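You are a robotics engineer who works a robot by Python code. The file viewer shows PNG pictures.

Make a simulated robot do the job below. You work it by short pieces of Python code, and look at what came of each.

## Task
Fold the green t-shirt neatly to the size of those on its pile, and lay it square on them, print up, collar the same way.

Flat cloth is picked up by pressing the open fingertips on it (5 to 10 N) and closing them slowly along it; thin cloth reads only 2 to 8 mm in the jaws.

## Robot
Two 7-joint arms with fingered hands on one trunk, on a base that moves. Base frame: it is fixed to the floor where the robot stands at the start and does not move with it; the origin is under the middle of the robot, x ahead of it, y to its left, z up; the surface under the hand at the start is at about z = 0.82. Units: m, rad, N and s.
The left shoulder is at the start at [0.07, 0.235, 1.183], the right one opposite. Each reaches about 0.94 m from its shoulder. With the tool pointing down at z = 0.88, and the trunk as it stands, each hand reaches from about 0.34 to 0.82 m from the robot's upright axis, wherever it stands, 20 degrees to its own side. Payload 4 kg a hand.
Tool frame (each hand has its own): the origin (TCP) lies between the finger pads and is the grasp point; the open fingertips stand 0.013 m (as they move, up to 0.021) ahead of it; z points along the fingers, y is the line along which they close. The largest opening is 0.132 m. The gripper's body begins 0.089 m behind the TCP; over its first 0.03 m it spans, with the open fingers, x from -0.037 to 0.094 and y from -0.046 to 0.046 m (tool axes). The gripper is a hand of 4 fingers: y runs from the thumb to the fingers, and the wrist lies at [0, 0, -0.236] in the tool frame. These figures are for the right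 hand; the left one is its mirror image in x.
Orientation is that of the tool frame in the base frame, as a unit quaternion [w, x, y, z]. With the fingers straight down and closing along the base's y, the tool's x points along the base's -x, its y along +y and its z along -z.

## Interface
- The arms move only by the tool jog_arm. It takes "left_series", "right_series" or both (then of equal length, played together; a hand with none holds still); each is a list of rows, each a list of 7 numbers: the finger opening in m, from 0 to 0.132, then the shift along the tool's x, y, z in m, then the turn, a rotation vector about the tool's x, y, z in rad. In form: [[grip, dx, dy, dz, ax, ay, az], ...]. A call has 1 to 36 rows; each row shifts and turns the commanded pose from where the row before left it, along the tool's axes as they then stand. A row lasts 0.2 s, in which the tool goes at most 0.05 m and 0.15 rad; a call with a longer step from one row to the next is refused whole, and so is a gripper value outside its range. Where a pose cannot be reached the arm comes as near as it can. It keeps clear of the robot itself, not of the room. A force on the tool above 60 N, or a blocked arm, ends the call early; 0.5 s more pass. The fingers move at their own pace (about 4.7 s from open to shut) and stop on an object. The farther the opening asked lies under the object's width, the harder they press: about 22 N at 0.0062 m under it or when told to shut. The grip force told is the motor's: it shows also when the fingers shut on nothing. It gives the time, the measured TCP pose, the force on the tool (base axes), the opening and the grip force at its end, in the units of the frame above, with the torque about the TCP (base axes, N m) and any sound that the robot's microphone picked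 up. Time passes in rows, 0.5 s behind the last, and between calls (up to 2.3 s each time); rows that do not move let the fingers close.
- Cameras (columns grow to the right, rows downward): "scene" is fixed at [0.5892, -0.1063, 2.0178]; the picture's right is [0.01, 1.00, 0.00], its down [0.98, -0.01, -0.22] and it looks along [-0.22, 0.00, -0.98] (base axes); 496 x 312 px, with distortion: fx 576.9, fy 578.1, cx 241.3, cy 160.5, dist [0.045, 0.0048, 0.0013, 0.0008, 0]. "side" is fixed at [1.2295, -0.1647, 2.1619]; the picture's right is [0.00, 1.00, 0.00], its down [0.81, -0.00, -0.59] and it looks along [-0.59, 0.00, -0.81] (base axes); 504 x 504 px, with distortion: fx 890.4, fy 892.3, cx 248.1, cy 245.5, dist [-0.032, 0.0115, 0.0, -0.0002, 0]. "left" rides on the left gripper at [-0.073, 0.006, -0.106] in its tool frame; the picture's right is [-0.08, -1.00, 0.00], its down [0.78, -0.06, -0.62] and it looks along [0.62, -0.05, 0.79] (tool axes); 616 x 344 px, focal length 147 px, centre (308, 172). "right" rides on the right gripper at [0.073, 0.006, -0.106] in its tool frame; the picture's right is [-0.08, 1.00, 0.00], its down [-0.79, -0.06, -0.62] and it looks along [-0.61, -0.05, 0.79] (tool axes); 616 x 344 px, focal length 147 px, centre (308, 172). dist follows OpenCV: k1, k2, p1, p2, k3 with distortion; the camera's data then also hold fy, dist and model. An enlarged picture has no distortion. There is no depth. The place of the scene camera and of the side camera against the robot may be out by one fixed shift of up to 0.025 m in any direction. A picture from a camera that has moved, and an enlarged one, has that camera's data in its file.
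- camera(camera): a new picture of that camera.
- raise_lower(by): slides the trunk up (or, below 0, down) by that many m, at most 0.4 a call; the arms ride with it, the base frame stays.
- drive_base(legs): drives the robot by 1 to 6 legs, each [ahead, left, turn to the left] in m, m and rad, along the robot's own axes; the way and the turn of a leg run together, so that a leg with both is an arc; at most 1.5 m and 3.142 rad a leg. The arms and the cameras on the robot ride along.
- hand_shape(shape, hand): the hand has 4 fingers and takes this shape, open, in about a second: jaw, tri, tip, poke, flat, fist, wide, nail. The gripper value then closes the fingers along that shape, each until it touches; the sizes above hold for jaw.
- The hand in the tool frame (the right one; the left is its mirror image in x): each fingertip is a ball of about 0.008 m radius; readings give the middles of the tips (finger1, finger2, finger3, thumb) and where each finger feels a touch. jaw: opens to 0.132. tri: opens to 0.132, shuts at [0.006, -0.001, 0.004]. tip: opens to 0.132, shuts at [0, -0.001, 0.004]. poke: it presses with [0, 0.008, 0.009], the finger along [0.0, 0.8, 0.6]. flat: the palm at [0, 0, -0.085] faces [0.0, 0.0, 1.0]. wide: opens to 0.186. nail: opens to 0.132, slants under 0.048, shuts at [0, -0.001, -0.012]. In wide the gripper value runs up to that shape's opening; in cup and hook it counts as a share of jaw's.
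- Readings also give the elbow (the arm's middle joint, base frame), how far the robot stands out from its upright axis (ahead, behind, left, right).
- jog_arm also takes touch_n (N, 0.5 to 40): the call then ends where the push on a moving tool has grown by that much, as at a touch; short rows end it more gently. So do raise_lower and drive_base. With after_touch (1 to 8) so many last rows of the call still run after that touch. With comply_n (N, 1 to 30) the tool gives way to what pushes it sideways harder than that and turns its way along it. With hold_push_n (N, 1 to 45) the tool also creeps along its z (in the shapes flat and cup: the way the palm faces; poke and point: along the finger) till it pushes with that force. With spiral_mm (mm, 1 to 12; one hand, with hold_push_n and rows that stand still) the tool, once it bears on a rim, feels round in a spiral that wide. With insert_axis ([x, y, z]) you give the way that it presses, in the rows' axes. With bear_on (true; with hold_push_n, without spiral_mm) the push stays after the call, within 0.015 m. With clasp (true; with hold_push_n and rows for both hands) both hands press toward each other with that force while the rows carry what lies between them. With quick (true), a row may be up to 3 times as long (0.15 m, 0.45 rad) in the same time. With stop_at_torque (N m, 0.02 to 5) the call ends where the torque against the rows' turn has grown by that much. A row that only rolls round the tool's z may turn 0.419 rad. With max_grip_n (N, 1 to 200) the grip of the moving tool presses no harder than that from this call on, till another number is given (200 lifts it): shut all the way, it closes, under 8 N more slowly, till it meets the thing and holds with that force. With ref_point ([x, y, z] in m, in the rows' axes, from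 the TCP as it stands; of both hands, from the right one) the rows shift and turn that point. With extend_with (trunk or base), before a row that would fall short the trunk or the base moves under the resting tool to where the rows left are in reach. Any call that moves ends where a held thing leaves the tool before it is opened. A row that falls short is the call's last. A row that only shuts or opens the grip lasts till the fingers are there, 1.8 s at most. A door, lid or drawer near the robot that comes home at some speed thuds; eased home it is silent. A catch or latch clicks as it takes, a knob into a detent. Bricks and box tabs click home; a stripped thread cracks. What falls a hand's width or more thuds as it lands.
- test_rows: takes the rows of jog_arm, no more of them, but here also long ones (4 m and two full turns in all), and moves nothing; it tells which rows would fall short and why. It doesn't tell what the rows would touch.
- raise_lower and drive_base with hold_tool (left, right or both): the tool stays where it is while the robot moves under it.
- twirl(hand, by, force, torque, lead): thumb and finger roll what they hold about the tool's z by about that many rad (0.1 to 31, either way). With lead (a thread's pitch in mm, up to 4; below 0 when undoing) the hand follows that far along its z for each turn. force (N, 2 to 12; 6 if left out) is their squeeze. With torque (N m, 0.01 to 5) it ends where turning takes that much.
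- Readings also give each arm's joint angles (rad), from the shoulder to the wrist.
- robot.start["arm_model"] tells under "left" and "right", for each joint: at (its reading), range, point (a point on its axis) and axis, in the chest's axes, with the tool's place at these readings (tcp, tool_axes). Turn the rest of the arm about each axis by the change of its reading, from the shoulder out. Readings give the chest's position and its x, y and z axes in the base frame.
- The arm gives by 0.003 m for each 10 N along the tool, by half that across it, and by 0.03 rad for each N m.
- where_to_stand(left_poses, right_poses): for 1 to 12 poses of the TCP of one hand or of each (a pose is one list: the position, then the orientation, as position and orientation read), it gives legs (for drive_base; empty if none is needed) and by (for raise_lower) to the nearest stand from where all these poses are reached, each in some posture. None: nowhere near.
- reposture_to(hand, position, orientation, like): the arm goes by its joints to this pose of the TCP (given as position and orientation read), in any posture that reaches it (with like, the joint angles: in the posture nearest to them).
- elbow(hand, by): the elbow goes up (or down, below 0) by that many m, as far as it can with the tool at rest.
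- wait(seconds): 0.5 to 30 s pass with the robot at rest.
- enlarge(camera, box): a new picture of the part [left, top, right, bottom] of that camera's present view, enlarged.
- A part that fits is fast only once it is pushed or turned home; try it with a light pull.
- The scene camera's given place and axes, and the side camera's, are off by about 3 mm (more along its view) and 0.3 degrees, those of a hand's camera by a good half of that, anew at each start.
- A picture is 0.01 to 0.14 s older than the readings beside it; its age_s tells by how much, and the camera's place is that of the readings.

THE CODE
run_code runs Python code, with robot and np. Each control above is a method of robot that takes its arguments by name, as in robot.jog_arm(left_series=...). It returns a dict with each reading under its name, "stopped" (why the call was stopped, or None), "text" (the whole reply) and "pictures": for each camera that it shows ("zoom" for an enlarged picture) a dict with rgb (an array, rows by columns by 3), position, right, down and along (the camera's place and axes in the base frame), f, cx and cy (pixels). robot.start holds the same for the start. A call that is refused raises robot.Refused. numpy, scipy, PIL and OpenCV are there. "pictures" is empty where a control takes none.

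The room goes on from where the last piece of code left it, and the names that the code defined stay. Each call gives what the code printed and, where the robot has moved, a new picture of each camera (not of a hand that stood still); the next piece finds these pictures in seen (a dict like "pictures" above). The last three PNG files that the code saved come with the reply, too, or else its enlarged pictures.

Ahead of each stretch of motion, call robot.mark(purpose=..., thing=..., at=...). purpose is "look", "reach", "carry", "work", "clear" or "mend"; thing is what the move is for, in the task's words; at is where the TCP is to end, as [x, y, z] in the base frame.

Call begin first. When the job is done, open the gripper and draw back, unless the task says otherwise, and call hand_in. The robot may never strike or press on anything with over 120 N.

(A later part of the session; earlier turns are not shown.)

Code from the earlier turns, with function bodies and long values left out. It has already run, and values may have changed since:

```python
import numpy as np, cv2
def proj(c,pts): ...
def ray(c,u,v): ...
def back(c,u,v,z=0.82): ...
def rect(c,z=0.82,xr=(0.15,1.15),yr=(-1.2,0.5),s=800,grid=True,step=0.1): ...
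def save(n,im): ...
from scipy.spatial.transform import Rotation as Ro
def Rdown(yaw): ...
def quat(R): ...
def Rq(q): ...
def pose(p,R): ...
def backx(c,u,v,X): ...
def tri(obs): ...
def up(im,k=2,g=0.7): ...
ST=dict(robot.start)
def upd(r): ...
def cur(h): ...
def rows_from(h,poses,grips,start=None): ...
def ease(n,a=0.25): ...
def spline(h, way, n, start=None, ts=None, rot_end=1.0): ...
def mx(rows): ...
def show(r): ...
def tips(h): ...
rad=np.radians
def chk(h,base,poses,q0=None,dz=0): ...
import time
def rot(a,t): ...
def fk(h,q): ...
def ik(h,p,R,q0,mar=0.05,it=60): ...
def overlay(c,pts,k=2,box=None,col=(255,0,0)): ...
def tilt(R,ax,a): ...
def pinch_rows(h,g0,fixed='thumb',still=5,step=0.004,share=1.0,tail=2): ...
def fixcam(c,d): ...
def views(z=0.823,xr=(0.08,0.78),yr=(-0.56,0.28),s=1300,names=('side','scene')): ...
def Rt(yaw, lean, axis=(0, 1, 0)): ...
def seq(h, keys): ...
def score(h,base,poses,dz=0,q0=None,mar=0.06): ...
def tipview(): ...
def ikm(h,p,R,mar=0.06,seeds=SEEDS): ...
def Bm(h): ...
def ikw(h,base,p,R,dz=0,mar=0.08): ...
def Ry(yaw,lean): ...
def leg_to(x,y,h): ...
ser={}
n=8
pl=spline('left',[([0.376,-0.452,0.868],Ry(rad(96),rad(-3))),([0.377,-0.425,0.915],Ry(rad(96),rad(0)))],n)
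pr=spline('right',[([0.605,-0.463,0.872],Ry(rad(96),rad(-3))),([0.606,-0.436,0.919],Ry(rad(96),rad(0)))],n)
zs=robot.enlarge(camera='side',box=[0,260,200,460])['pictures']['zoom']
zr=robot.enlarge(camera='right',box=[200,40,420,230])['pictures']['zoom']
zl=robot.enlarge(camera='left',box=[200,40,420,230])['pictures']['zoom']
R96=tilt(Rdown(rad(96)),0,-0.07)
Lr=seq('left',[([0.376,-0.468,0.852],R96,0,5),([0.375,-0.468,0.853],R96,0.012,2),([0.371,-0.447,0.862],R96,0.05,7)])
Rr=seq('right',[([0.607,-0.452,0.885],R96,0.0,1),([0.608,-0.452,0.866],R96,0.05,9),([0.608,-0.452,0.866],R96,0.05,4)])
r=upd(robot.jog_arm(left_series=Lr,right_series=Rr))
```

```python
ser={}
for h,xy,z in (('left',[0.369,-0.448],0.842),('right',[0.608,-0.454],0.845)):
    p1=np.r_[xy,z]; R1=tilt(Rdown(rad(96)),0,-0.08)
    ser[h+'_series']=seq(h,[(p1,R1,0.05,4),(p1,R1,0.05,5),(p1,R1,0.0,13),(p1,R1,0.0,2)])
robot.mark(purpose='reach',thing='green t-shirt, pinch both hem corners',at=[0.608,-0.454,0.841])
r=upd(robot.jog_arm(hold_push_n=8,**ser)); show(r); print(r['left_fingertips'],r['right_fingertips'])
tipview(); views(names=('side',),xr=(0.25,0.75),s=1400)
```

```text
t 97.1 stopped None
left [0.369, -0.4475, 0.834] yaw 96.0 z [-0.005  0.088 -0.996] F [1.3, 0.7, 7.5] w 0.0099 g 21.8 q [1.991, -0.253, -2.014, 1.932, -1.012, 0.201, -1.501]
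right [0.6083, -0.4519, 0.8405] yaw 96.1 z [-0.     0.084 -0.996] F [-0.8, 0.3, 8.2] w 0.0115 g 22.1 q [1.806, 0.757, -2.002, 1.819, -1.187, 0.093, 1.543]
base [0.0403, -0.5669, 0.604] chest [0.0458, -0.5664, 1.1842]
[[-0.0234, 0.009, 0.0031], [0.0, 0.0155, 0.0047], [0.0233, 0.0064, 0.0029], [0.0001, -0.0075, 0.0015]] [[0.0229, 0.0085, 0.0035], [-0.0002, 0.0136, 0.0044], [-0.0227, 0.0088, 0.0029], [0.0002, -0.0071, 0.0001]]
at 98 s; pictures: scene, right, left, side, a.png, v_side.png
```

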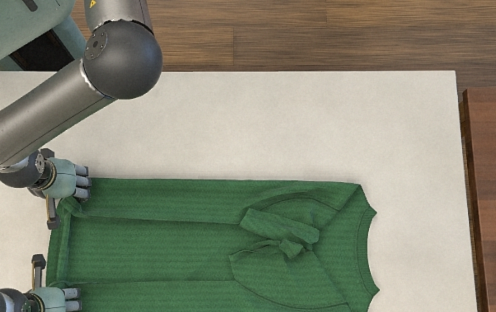

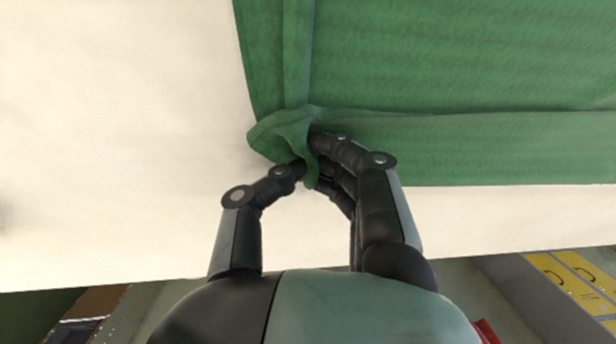

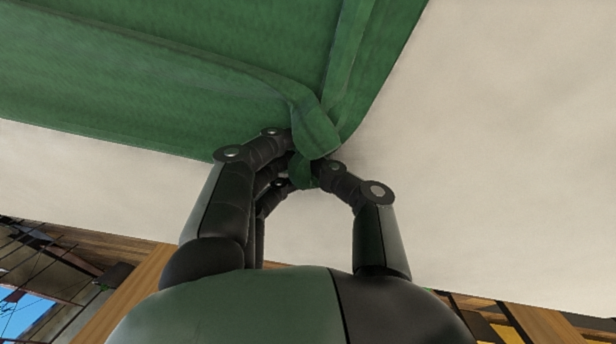

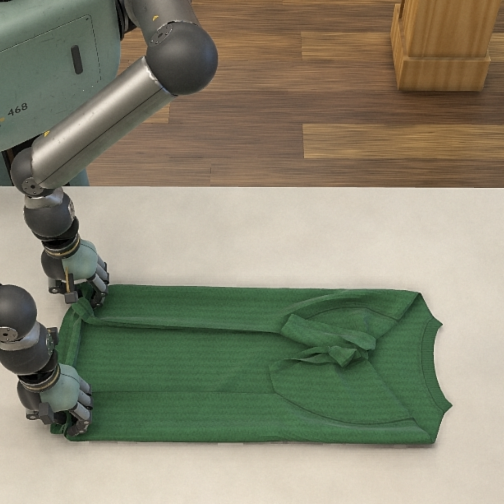

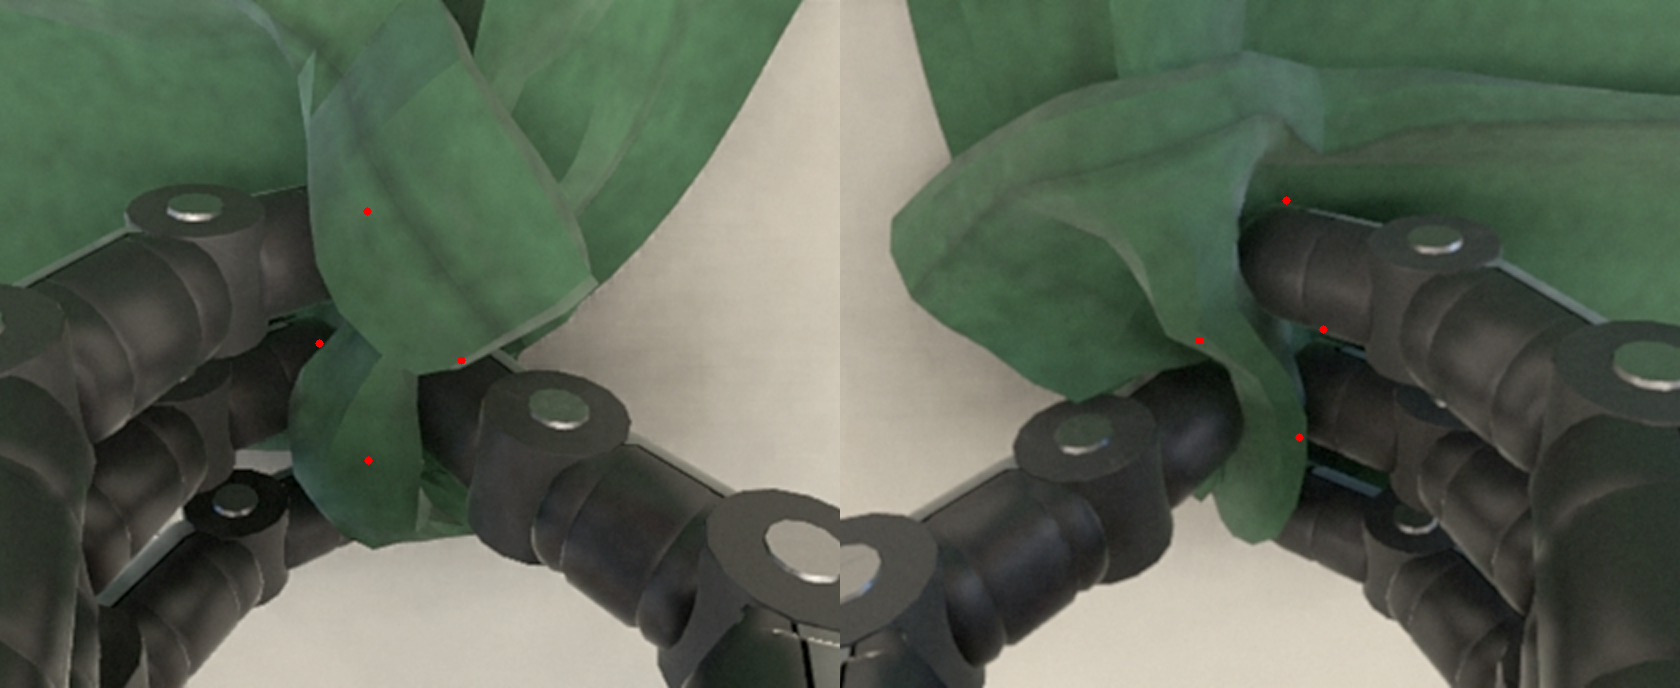

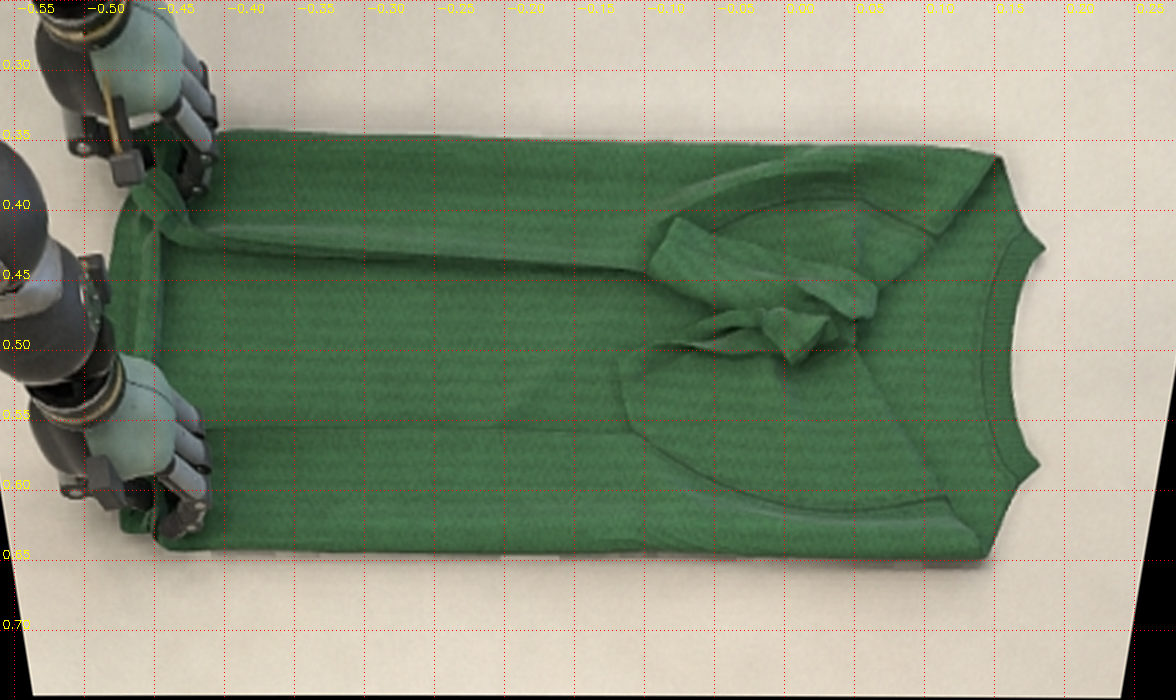

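```python
n=12
pl=spline('left',[([0.37,-0.425,0.885],Ry(rad(95),rad(-3))),([0.372,-0.357,0.987],Ry(rad(93),rad(5)))],n)
pr=spline('right',[([0.609,-0.43,0.89],Ry(rad(95),rad(-3))),([0.612,-0.363,0.992],Ry(rad(93),rad(5)))],n)
robot.mark(purpose='work',thing='green t-shirt, fold the hem up to the shoulders',at=[0.616,0.06,0.865])
r=upd(robot.jog_arm(left_series=rows_from('left',pl,[0]*n),right_series=rows_from('right',pr,[0]*n))); show(r)
zs=robot.enlarge(camera='side',box=[20,220,260,460])['pictures']['zoom']
save('a.png',up(zs['rgb'],2)); views(names=('scene',),xr=(0.25,0.75),s=1400)
```

```text
t 101.1 stopped None
left [0.3718, -0.3557, 0.9839] yaw 93.2 z [-0.008 -0.088 -0.996] F [0.9, -0.1, -0.6] w 0.0063 g 22.2 q [2.225, 0.229, -1.904, 2.059, -1.021, 0.511, -1.81]
right [0.6124, -0.3626, 0.9877] yaw 93.1 z [-0.009 -0.092 -0.996] F [-0.7, 0.0, -0.8] w 0.0029 g 22.2 q [2.15, 0.274, -2.197, 1.44, -1.307, 0.621, 1.588]
base [0.0402, -0.5669, 0.605] chest [0.0466, -0.5647, 1.1834]
at 101 s; pictures: scene, right, left, side, a.png, v_scene.png
```

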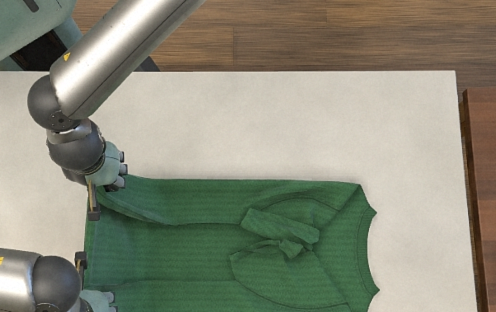

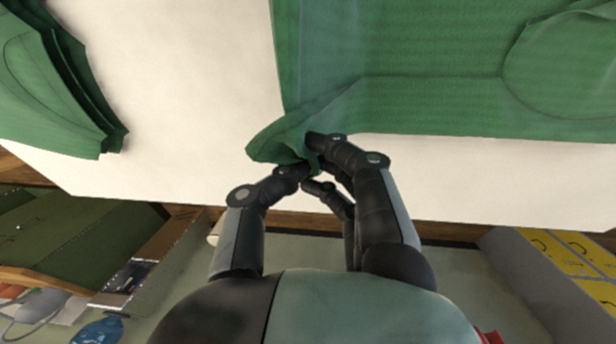

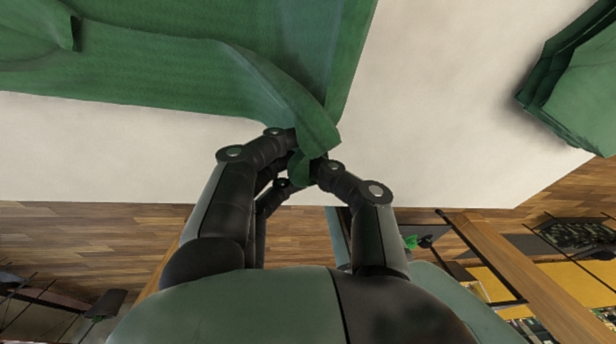

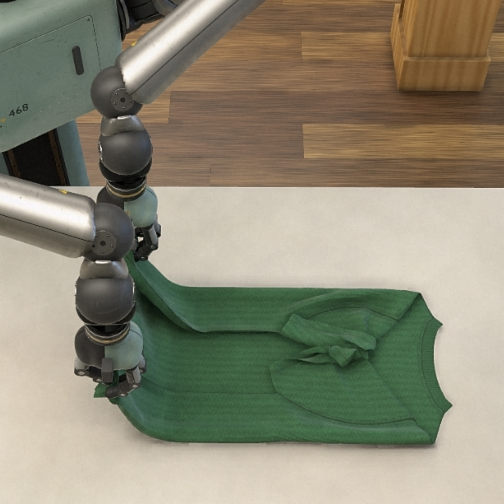

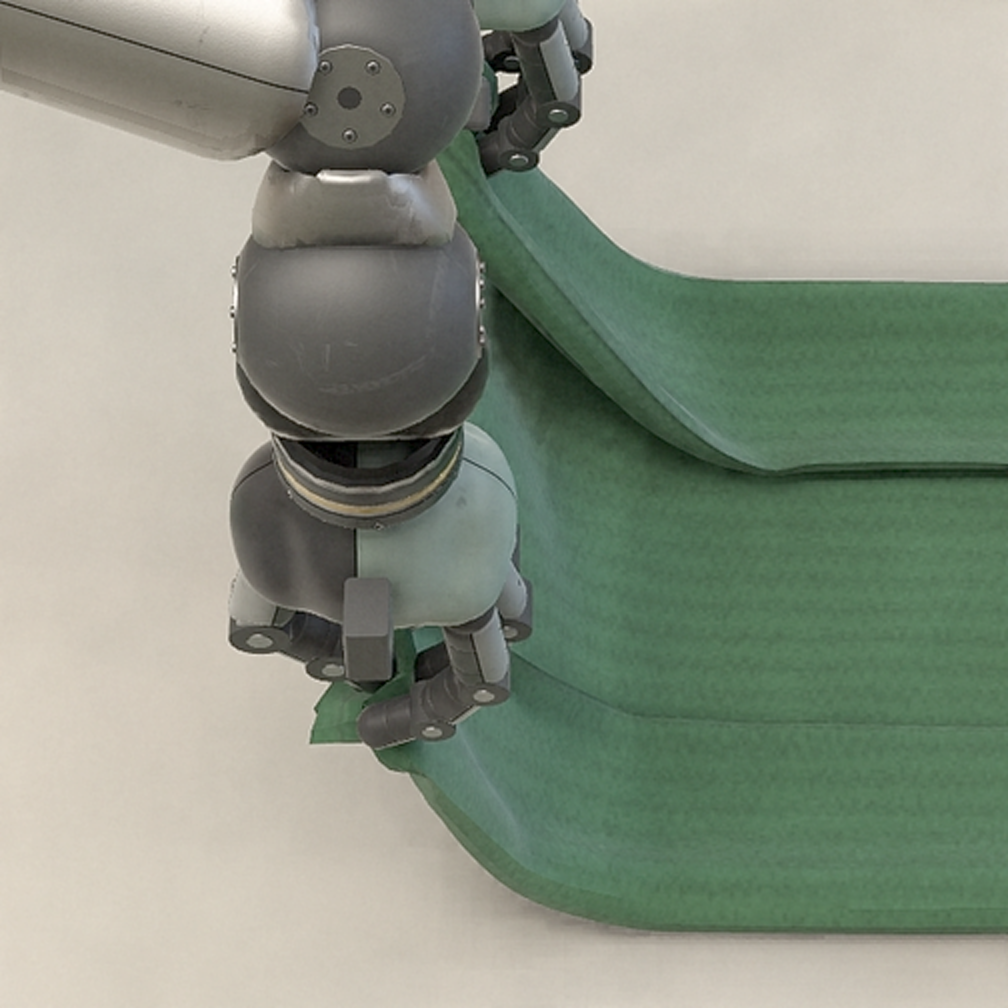

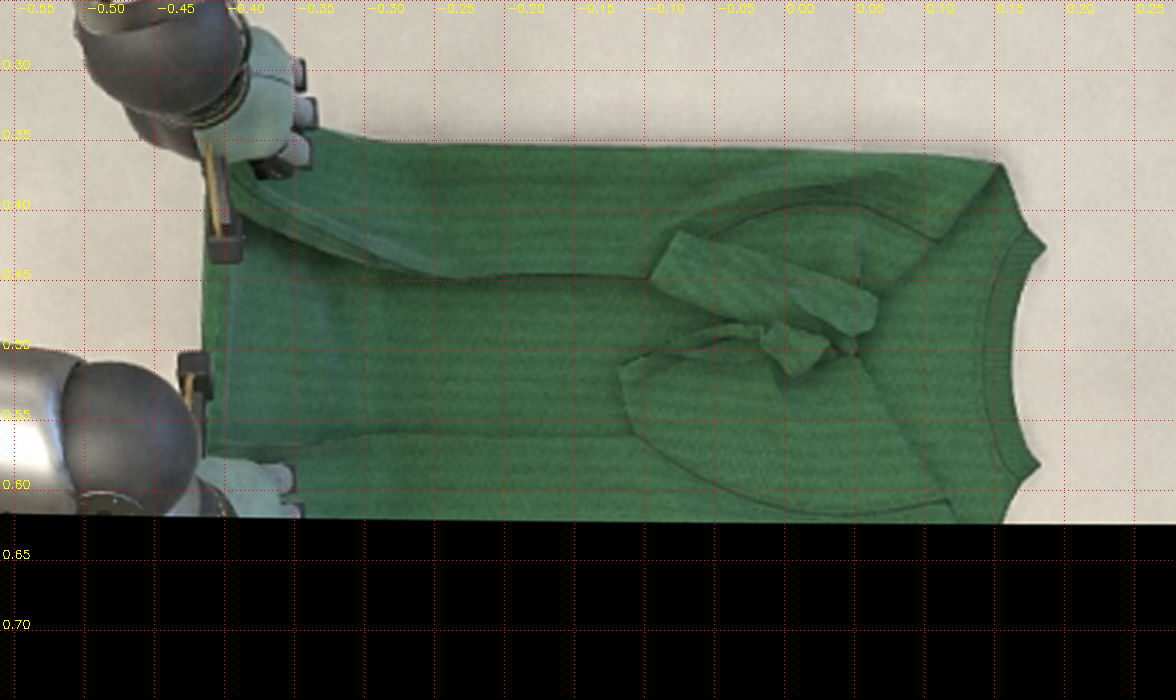

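```python
bx,by,bh=ST['robot x, y, heading']
r=upd(robot.drive_base(legs=[leg_to(bx+0.008,by+0.355,bh)])); show(r)
views(xr=(0.25,0.75),s=1400)
zs=robot.enlarge(camera='side',box=[200,230,460,470])['pictures']['zoom']
save('a.png',up(zs['rgb'],2))
```

```text
t 103.8 stopped None
left [0.3776, 0.0006, 0.9831] yaw 93.5 z [ 0.001 -0.094 -0.996] F [0.7, -0.2, -0.7] w 0.0063 g 22.1 q [2.224, 0.236, -1.902, 2.065, -1.016, 0.503, -1.808]
right [0.6184, -0.0065, 0.9869] yaw 93.4 z [-0.009 -0.09  -0.996] F [-1.1, -0.1, -0.6] w 0.0029 g 21.8 q [2.15, 0.276, -2.197, 1.44, -1.307, 0.621, 1.587]
base [0.0512, -0.2122, 0.607] chest [0.0527, -0.2095, 1.1835]
at 104 s; pictures: scene, right, left, side, v_side.png, v_scene.png, a.png
```

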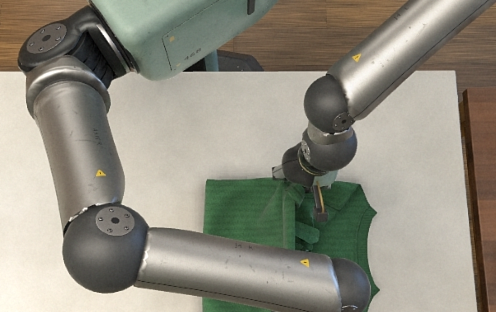

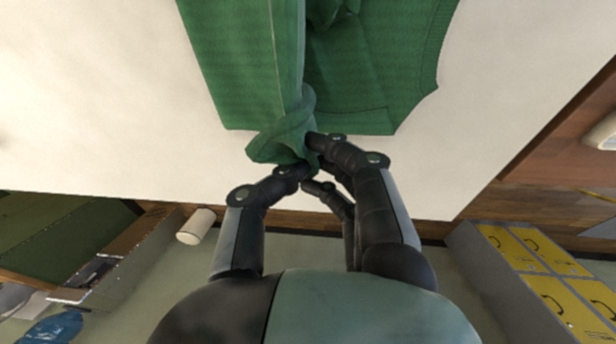

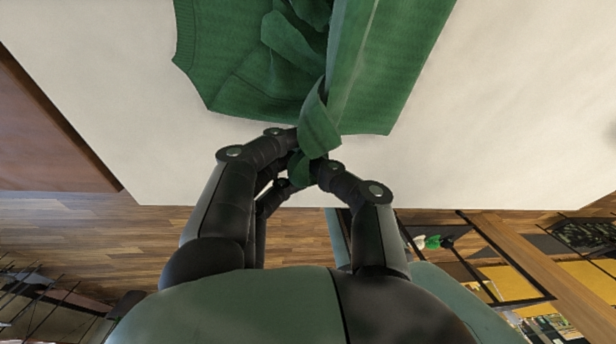

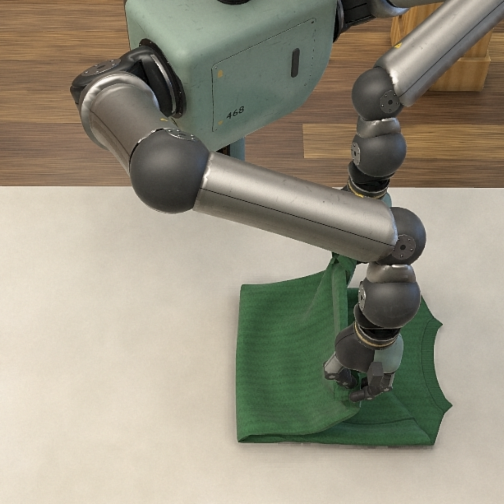

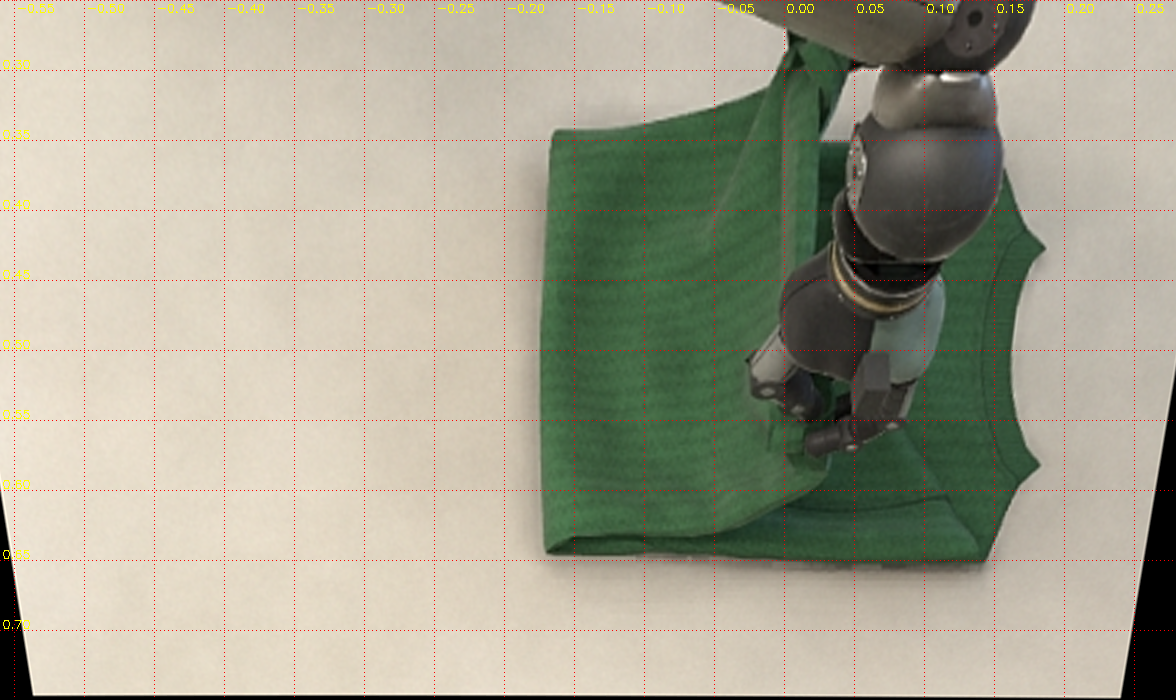

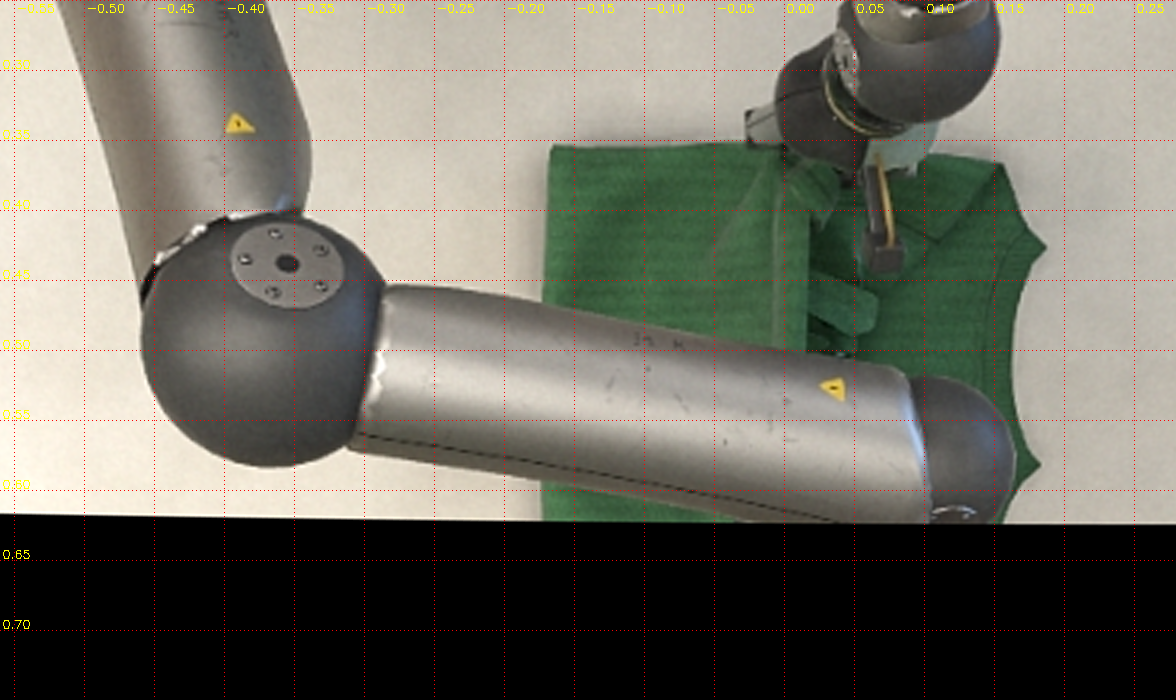

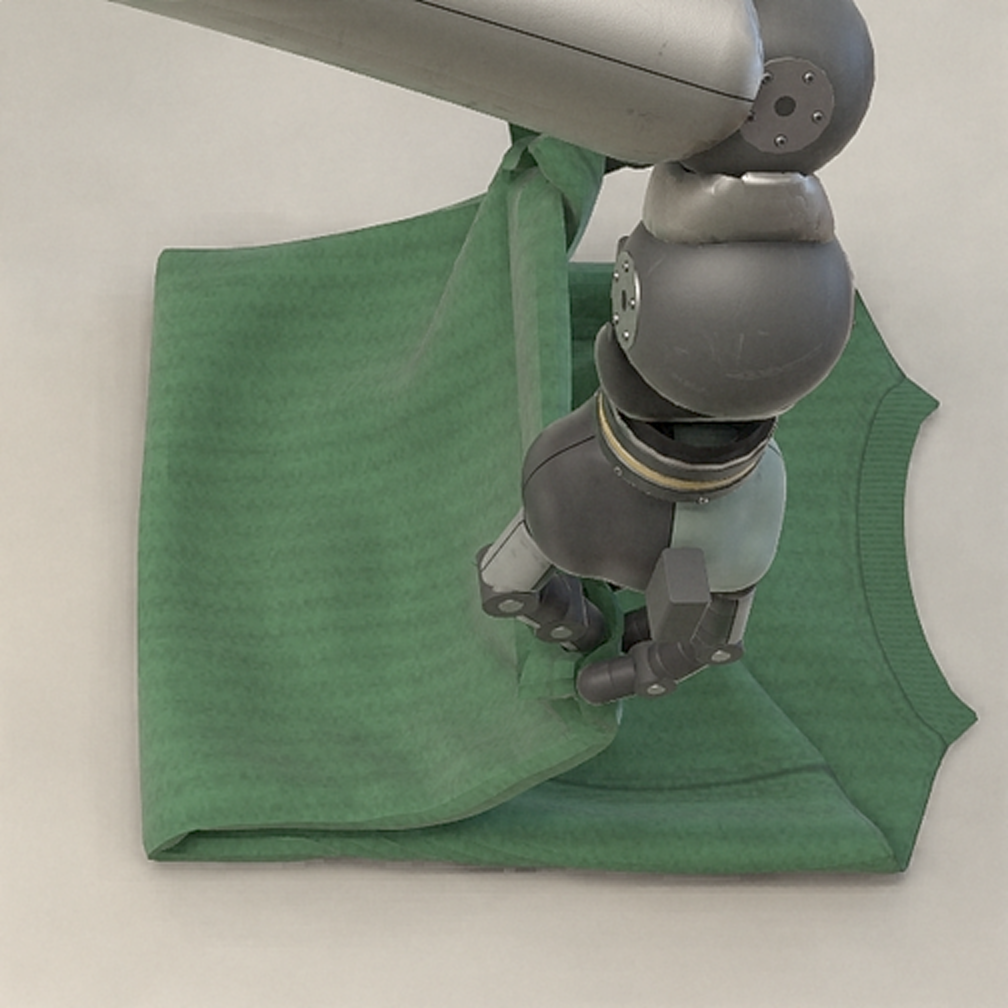

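```python
n=11
for lean in (20,15,10,5):
    RL=Ry(rad(91),rad(lean))
    pl=spline('left',[([0.381,0.055,0.92],Ry(rad(92),rad(lean*0.7))),([0.384,0.084,0.858],RL)],n)
    pr=spline('right',[([0.620,0.047,0.922],Ry(rad(92),rad(lean*0.7))),([0.621,0.076,0.861],RL)],n)
    gs=[0]*n
    for i in range(1,8):
        f=i/7
        pl.append((np.array([0.384,0.084+0.02*f,0.858+0.007*f]),RL)); pr.append((np.array([0.621,0.076+0.02*f,0.861+0.007*f]),RL)); gs.append(0.036*f)
    for dy,dz,k in ((0.032,0.016,0.8),(0.042,0.036,0.55),(0.042,0.064,0.3),(0.03,0.09,0.1),(0.015,0.10,0)):
        pl.append((np.array([0.384,0.084+dy,0.858+dz]),Ry(rad(91),rad(lean*k)))); pr.append((np.array([0.621,0.076+dy,0.861+dz]),Ry(rad(91),rad(lean*k)))); gs.append(0.036)
    Lr=rows_from('left',pl,gs); Rr=rows_from('right',pr,gs)
    t=robot.test_rows(left_series=Lr,right_series=Rr)['text']; print(lean,mx(Lr),mx(Rr),t[:300])
    if t.startswith('every row'): break
if t.startswith('every row'):
    r=upd(robot.jog_arm(left_series=Lr[:n],right_series=Rr[:n])); show(r)
    robot.mark(purpose='clear',thing='green t-shirt, hem',at=[0.621,0.091,0.961])
    r=upd(robot.jog_arm(left_series=Lr[n:],right_series=Rr[n:])); show(r)
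    views(xr=(0.25,0.75),yr=(-0.3,0.28),s=1800,names=('side',))
```

```text
20 (np.float64(0.0286), np.float64(0.087)) (np.float64(0.0286), np.float64(0.087)) right hand would fall short: row 9, 10, 12, 14, 16, 18 (row 9: joint 3, 5 at its end (1 is at the shoulder); short by 0.016 m and 0.017 rad; another posture of the arm reaches the last pose; with extend_with the robot looks for a place from which the rows are in reach)
left fingertips at the last po
15 (np.float64(0.0286), np.float64(0.065)) (np.float64(0.0286), np.float64(0.065)) right hand would fall short: row 14, 18 (row 14: joint 3, 5 at its end (1 is at the shoulder); short by 0.005 m and 0.0 rad; another posture of the arm reaches the last pose; with extend_with the robot looks for a place from which the rows are in reach)
left fingertips at the last pose, as now bent 
10 (np.float64(0.0286), np.float64(0.044)) (np.float64(0.0286), np.float64(0.044)) every row is in reach
left fingertips at the last pose, as now bent (base frame): [[0.407, 0.105, 0.955], [0.384, 0.114, 0.953], [0.361, 0.101, 0.957], [0.384, 0.091, 0.958]]
right fingertips at the last pose, as now bent (base frame): [[0.597, 0.096, 0.958], [0.62, 0.106, 0.956], [0.644, 0.09, 0.96
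t 107.4 stopped None
left [0.3845, 0.0837, 0.8588] yaw 90.7 z [ 0.001 -0.171 -0.985] F [0.3, 0.0, -0.1] w 0.0063 g 21.7 q [1.997, 0.363, -2.164, 1.974, -0.88, 0.3, -2.15]
right [0.621, 0.075, 0.8614] yaw 90.9 z [ 0.005 -0.171 -0.985] F [0.1, 0.5, 1.0] w 0.0029 g 21.6 q [1.826, -0.082, -2.328, 0.932, -1.264, 0.654, 1.552]
base [0.0513, -0.2122, 0.607] chest [0.0523, -0.2093, 1.1836]
t 110.4 stopped None
left [0.3841, 0.0986, 0.9582] yaw 90.8 z [-0.     0.002 -1.   ] F [0.1, 0.1, -0.1] w 0.0355 g 0.1 q [2.222, 0.316, -2.068, 2.014, -1.065, 0.438, -2.079]
right [0.6204, 0.0901, 0.9616] yaw 91.1 z [ 0.004 -0.002 -1.   ] F [0.1, -0.1, 0.0] w 0.0347 g 0.1 q [2.005, 0.087, -2.154, 1.133, -1.264, 0.611, 1.599]
base [0.0513, -0.2122, 0.607] chest [0.0524, -0.2089, 1.184]
at 110 s; pictures: scene, right, left, side, v_side.png
```

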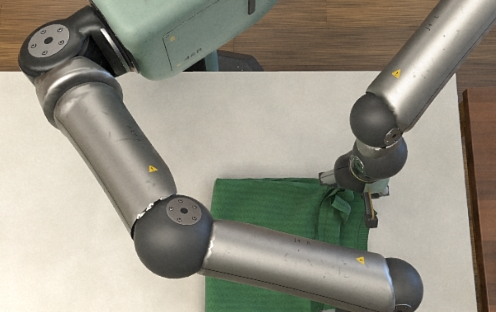

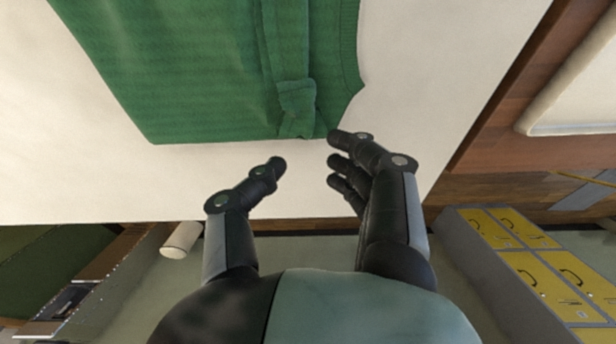

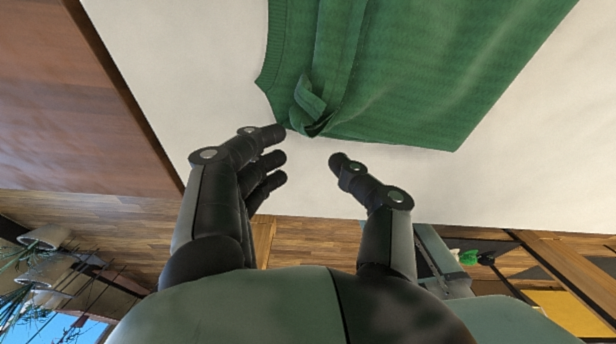

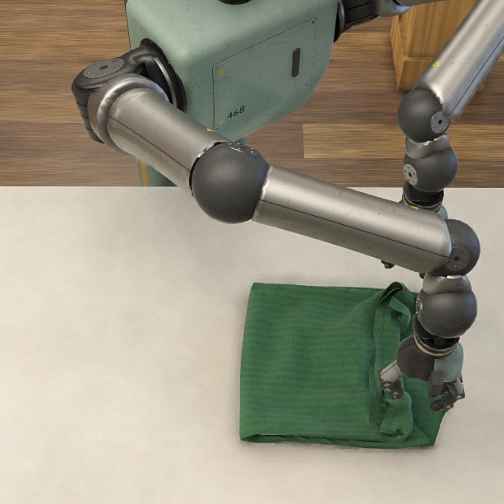

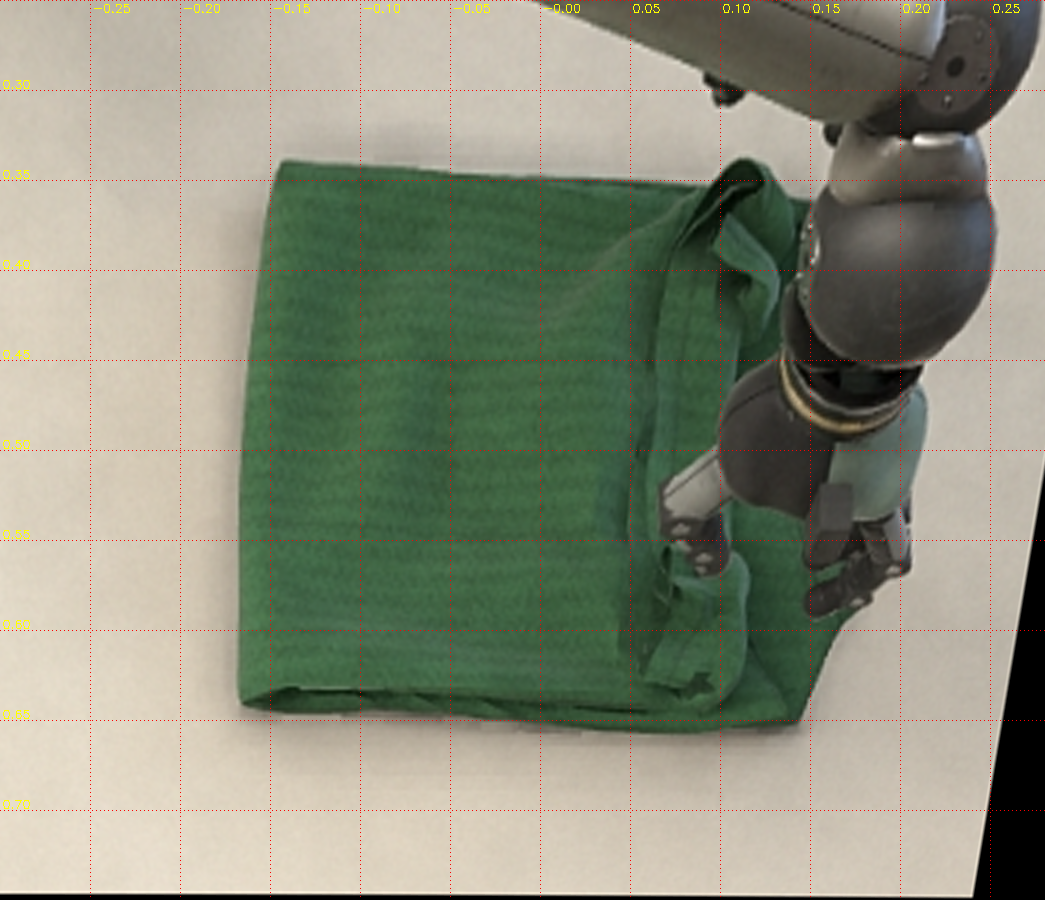

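```python
dP=np.array([np.cos(rad(76.3)),np.sin(rad(76.3)),0]); eP=np.array([dP[1],-dP[0],0]); FM=np.array([0.49,-1.10,0])
def Rp_(lean,side=0,yaw=76.3):  # + lean: hand body toward the fold end (-d); side: body toward the robot
    return Ro.from_rotvec(eP*rad(lean)).as_matrix()@Ro.from_rotvec(-dP*rad(side)).as_matrix()@Rdown(rad(yaw))
print(np.round(-Rp_(20)[:,2],2),np.round(-Rp_(0,20)[:,2],2))
t0=time.time()
def okp(b,s,z,lean,dz,side=0):
    return max(ikw('left',b,FM+dP*s+eP*0.11+[0,0,z],Rp_(lean,side),dz)[1],ikw('right',b,FM+dP*s-eP*0.11+[0,0,z],Rp_(lean,0),dz)[1])<0.002
for b in [(0.04,-0.75,-40),(0.04,-0.70,-40),(0.04,-0.70,-30),(0.02,-0.72,-25),(0.06,-0.68,-30),(0.0,-0.76,-20),(0.0,-0.80,-10)]:
    bb=(b[0],b[1],rad(b[2]))
    end=[[int(okp(bb,0.02,0.90,l,0.1,sd)) for l in (10,0,-10,-20)] for sd in (0,15)]
    st=[[int(okp(bb,s,1.2,l,0.1)) for s in (0.25,0.3,0.35,0.4)] for l in (15,35)]
    print(b,'end',end,'start',st)
print(time.time()-t0)
```

```text
[-0.08 -0.33  0.94] [-0.33  0.08  0.94]
(0.04, -0.75, -40) end [[1, 1, 1, 1], [1, 1, 1, 1]] start [[0, 0, 0, 0], [0, 0, 0, 0]]
(0.04, -0.7, -40) end [[0, 1, 1, 1], [1, 1, 1, 1]] start [[0, 0, 0, 0], [0, 0, 0, 0]]
(0.04, -0.7, -30) end [[0, 0, 1, 1], [0, 1, 1, 1]] start [[0, 0, 0, 0], [0, 0, 0, 0]]
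(0.02, -0.72, -25) end [[0, 0, 0, 1], [0, 0, 1, 1]] start [[0, 0, 0, 0], [0, 0, 0, 0]]
(0.06, -0.68, -30) end [[0, 0, 0, 1], [0, 0, 1, 1]] start [[0, 0, 0, 0], [0, 0, 0, 0]]
(0.0, -0.76, -20) end [[0, 0, 0, 1], [0, 0, 1, 1]] start [[0, 0, 0, 0], [0, 0, 0, 0]]
(0.0, -0.8, -10) end [[0, 0, 0, 0], [0, 0, 0, 1]] start [[0, 0, 0, 0], [0, 0, 0, 0]]
2.5358657836914062
at 110 s; pictures: none, as the robot has not moved
```

```python
for b in [(0.04,-0.73,-40),(0.03,-0.72,-30)]:
  bb=(b[0],b[1],rad(b[2]))
  for dz in (0.1,0.2,0.27):
    for l in (0,20,40):
        print(b,dz,l,[ (h[0],''.join('#' if ikw(h,bb,FM+dP*s+eP*sg*0.11+[0,0,zz_],Rp_(l),dz)[1]<0.002 else '.' for s,zz_ in ((0.02,0.9),(0.1,1.0),(0.15,1.05),(0.2,1.1),(0.25,1.15),(0.3,1.19),(0.35,1.21),(0.4,1.22)))) for h,sg in (('left',1),('right',-1))])
```

```text
(0.04, -0.73, -40) 0.1 0 [('l', '######..'), ('r', '#####...')]
(0.04, -0.73, -40) 0.1 20 [('l', '........'), ('r', '#######.')]
(0.04, -0.73, -40) 0.1 40 [('l', '........'), ('r', '########')]
(0.04, -0.73, -40) 0.2 0 [('l', '#######.'), ('r', '#####...')]
(0.04, -0.73, -40) 0.2 20 [('l', '..###...'), ('r', '#######.')]
(0.04, -0.73, -40) 0.2 40 [('l', '........'), ('r', '########')]
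(0.04, -0.73, -40) 0.27 0 [('l', '.#######'), ('r', '#####...')]
(0.04, -0.73, -40) 0.27 20 [('l', '..#####.'), ('r', '#######.')]
(0.04, -0.73, -40) 0.27 40 [('l', '........'), ('r', '########')]
(0.03, -0.72, -30) 0.1 0 [('l', '.#######'), ('r', '######..')]
(0.03, -0.72, -30) 0.1 20 [('l', '........'), ('r', '########')]
(0.03, -0.72, -30) 0.1 40 [('l', '........'), ('r', '########')]
(0.03, -0.72, -30) 0.2 0 [('l', '.#######'), ('r', '######..')]
(0.03, -0.72, -30) 0.2 20 [('l', '....##..'), ('r', '########')]
(0.03, -0.72, -30) 0.2 40 [('l', '........'), ('r', '########')]
(0.03, -0.72, -30) 0.27 0 [('l', '.#######'), ('r', '######..')]
(0.03, -0.72, -30) 0.27 20 [('l', '....####'), ('r', '########')]
(0.03, -0.72, -30) 0.27 40 [('l', '........'), ('r', '########')]
at 110 s; pictures: none, as the robot has not moved
```

```python
bx,by,bh=ST['robot x, y, heading']
robot.mark(purpose='reach',thing='folded green t-shirt, by its fold',at=[0.60,-0.146,0.845])
r=upd(robot.drive_base(legs=[leg_to(bx-0.005,by-0.125,bh)])); show(r)
views(xr=(0.25,0.75),yr=(-0.3,0.28),s=1600)
n=28; ts=np.array([0,0.37,0.75,1])
pl=spline('left',[([0.375,-0.07,0.945],Rdown(rad(157))),([0.38,-0.118,0.915],Rdown(rad(225))),([0.385,-0.131,0.88],tilt(Rdown(rad(268)),0,0.1))],n,ts=ts)
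pr=spline('right',[([0.615,-0.08,0.945],Rdown(rad(157))),([0.607,-0.13,0.915],Rdown(rad(225))),([0.60,-0.146,0.883],tilt(Rdown(rad(269)),0,0.1))],n,ts=ts)
g=[0.036]*18+[0.04,0.044]+[0.048]*8
Lr=rows_from('left',pl,g); Rr=rows_from('right',pr,g); print(mx(Lr),mx(Rr))
print(robot.test_rows(left_series=Lr,right_series=Rr)['text'])
```

```text
t 112.3 stopped None
left [0.3793, -0.0287, 0.9585] yaw 90.6 z [-0.     0.002 -1.   ] F [-0.1, -0.3, -0.3] w 0.0355 g 0.0 q [2.222, 0.316, -2.07, 2.014, -1.063, 0.438, -2.079]
right [0.6152, -0.0372, 0.9616] yaw 90.9 z [ 0.004 -0.002 -1.   ] F [0.0, -0.2, 0.2] w 0.0347 g 0.1 q [2.005, 0.086, -2.155, 1.127, -1.264, 0.613, 1.597]
base [0.0414, -0.3386, 0.605] chest [0.0464, -0.3353, 1.1842]
(np.float64(0.0078), np.float64(0.149)) (np.float64(0.008), np.float64(0.149))
every row is in reach
left fingertips at the last pose, as now bent (base frame): [[0.361, -0.155, 0.872], [0.384, -0.156, 0.872], [0.407, -0.157, 0.872], [0.386, -0.103, 0.879]]
right fingertips at the last pose, as now bent (base frame): [[0.623, -0.171, 0.875], [0.6, -0.171, 0.875], [0.577, -0.17, 0.874], [0.601, -0.118, 0.882]]
at 112 s; pictures: scene, right, left, side, v_side.png, v_scene.png
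```

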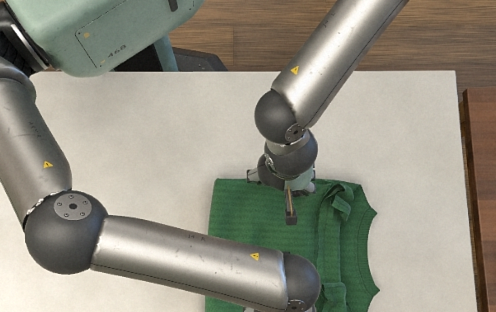

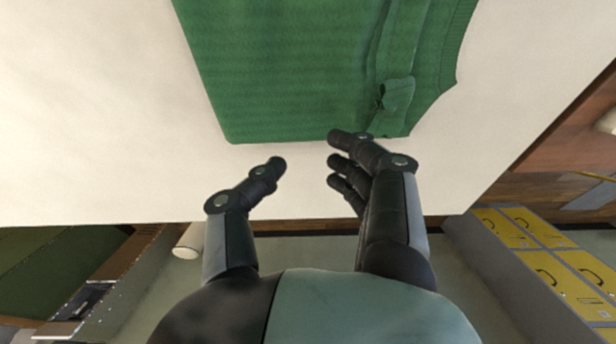

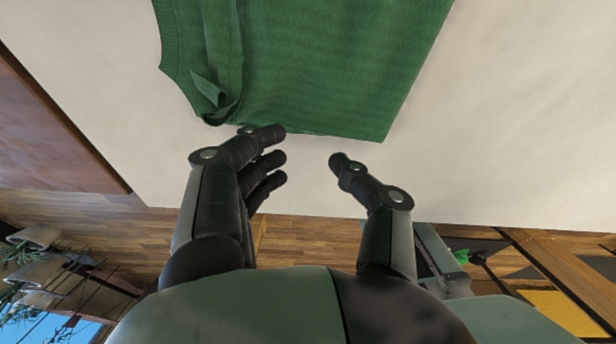

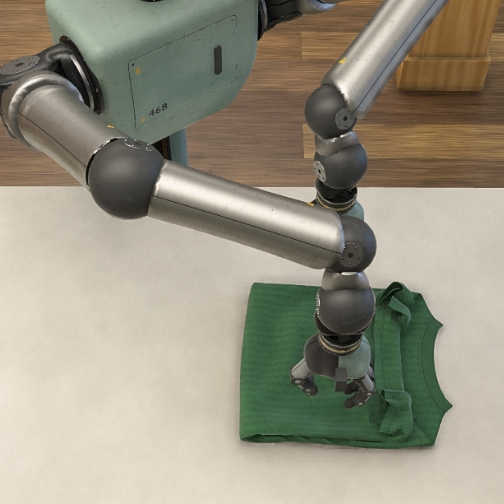

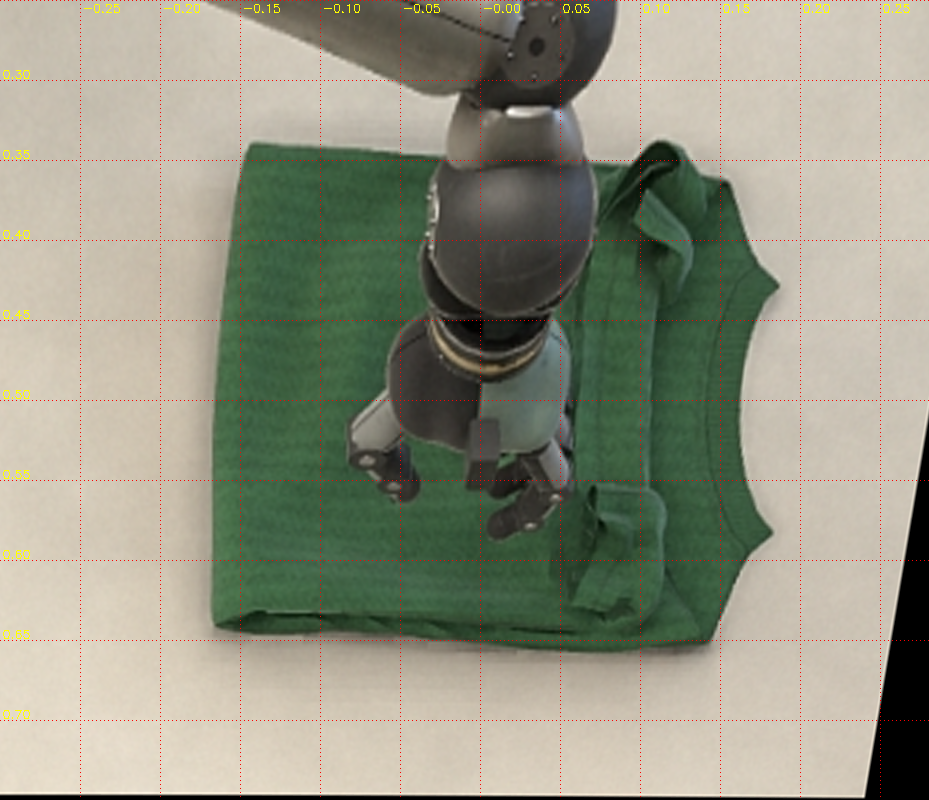

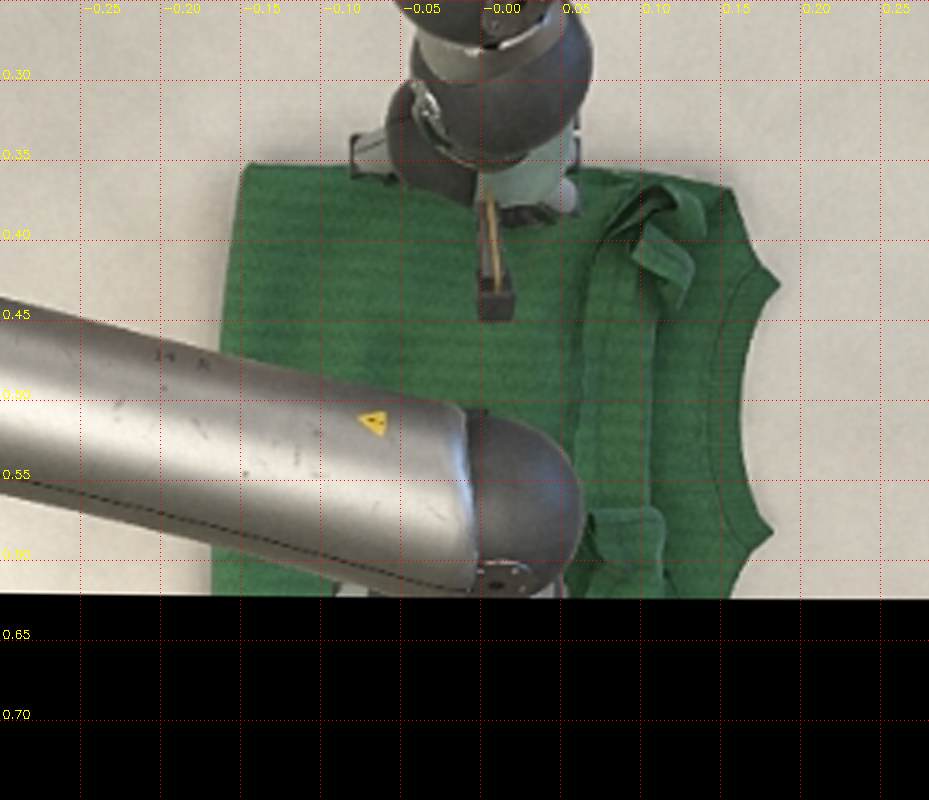

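```python
n=29
pl=spline('left',[([0.377,-0.07,0.945],Rdown(rad(156))),([0.384,-0.12,0.915],Rdown(rad(222))),([0.39,-0.133,0.877],tilt(Rdown(rad(264)),0,0.12))],n,ts=ts)
pr=spline('right',[([0.615,-0.08,0.945],Rdown(rad(157))),([0.607,-0.132,0.915],Rdown(rad(225))),([0.60,-0.148,0.88],tilt(Rdown(rad(270)),0,0.12))],n,ts=ts)
g=[0.036]*18+[0.04,0.044]+[0.048]*9
Lr=rows_from('left',pl,g); Rr=rows_from('right',pr,g); print(mx(Lr),mx(Rr))
r=upd(robot.jog_arm(left_series=Lr,right_series=Rr)); show(r); print(tips('left'),tips('right'))
def tipview(box=[220,60,400,215]):
    ims=[]
    for h in ('left','right'):
        c=robot.enlarge(camera=h,box=box)['pictures']['zoom']
        t=tips(h); t0=t.copy(); t0[:,2]=0.824
        ims.append(overlay(c,t0,k=2,box=(100,0,520,344)))
    save('a.png',np.hstack(ims))
tipview()
```

```text
(np.float64(0.0078), np.float64(0.142)) (np.float64(0.008), np.float64(0.146))
t 119.0 stopped None
left [0.3897, -0.1324, 0.8767] yaw -96.2 z [ 0.01   0.117 -0.993] F [-0.1, -0.3, -0.2] w 0.0468 g 0.0 q [1.972, -0.009, -1.937, 1.953, -1.199, 0.201, 1.211]
right [0.6005, -0.147, 0.8799] yaw -90.1 z [ 0.004  0.116 -0.993] F [0.3, -0.2, -0.1] w 0.0464 g 0.0 q [2.011, 0.518, -2.204, 1.742, -0.991, 0.274, -1.328]
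base [0.0414, -0.3385, 0.605] chest [0.047, -0.3361, 1.1831]
[[ 0.36336549 -0.16073603  0.8665303 ]
 [ 0.38673632 -0.16322608  0.8677888 ]
 [ 0.40895742 -0.16609589  0.86818481]
 [ 0.39362118 -0.09719142  0.87687467]] [[ 0.62346407 -0.17834434  0.87120497]
 [ 0.60096389 -0.1789663   0.87083796]
 [ 0.57686695 -0.17864441  0.8701717 ]
 [ 0.60097304 -0.11314557  0.88052776]]
at 119 s; pictures: scene, right, left, side, a.png
```

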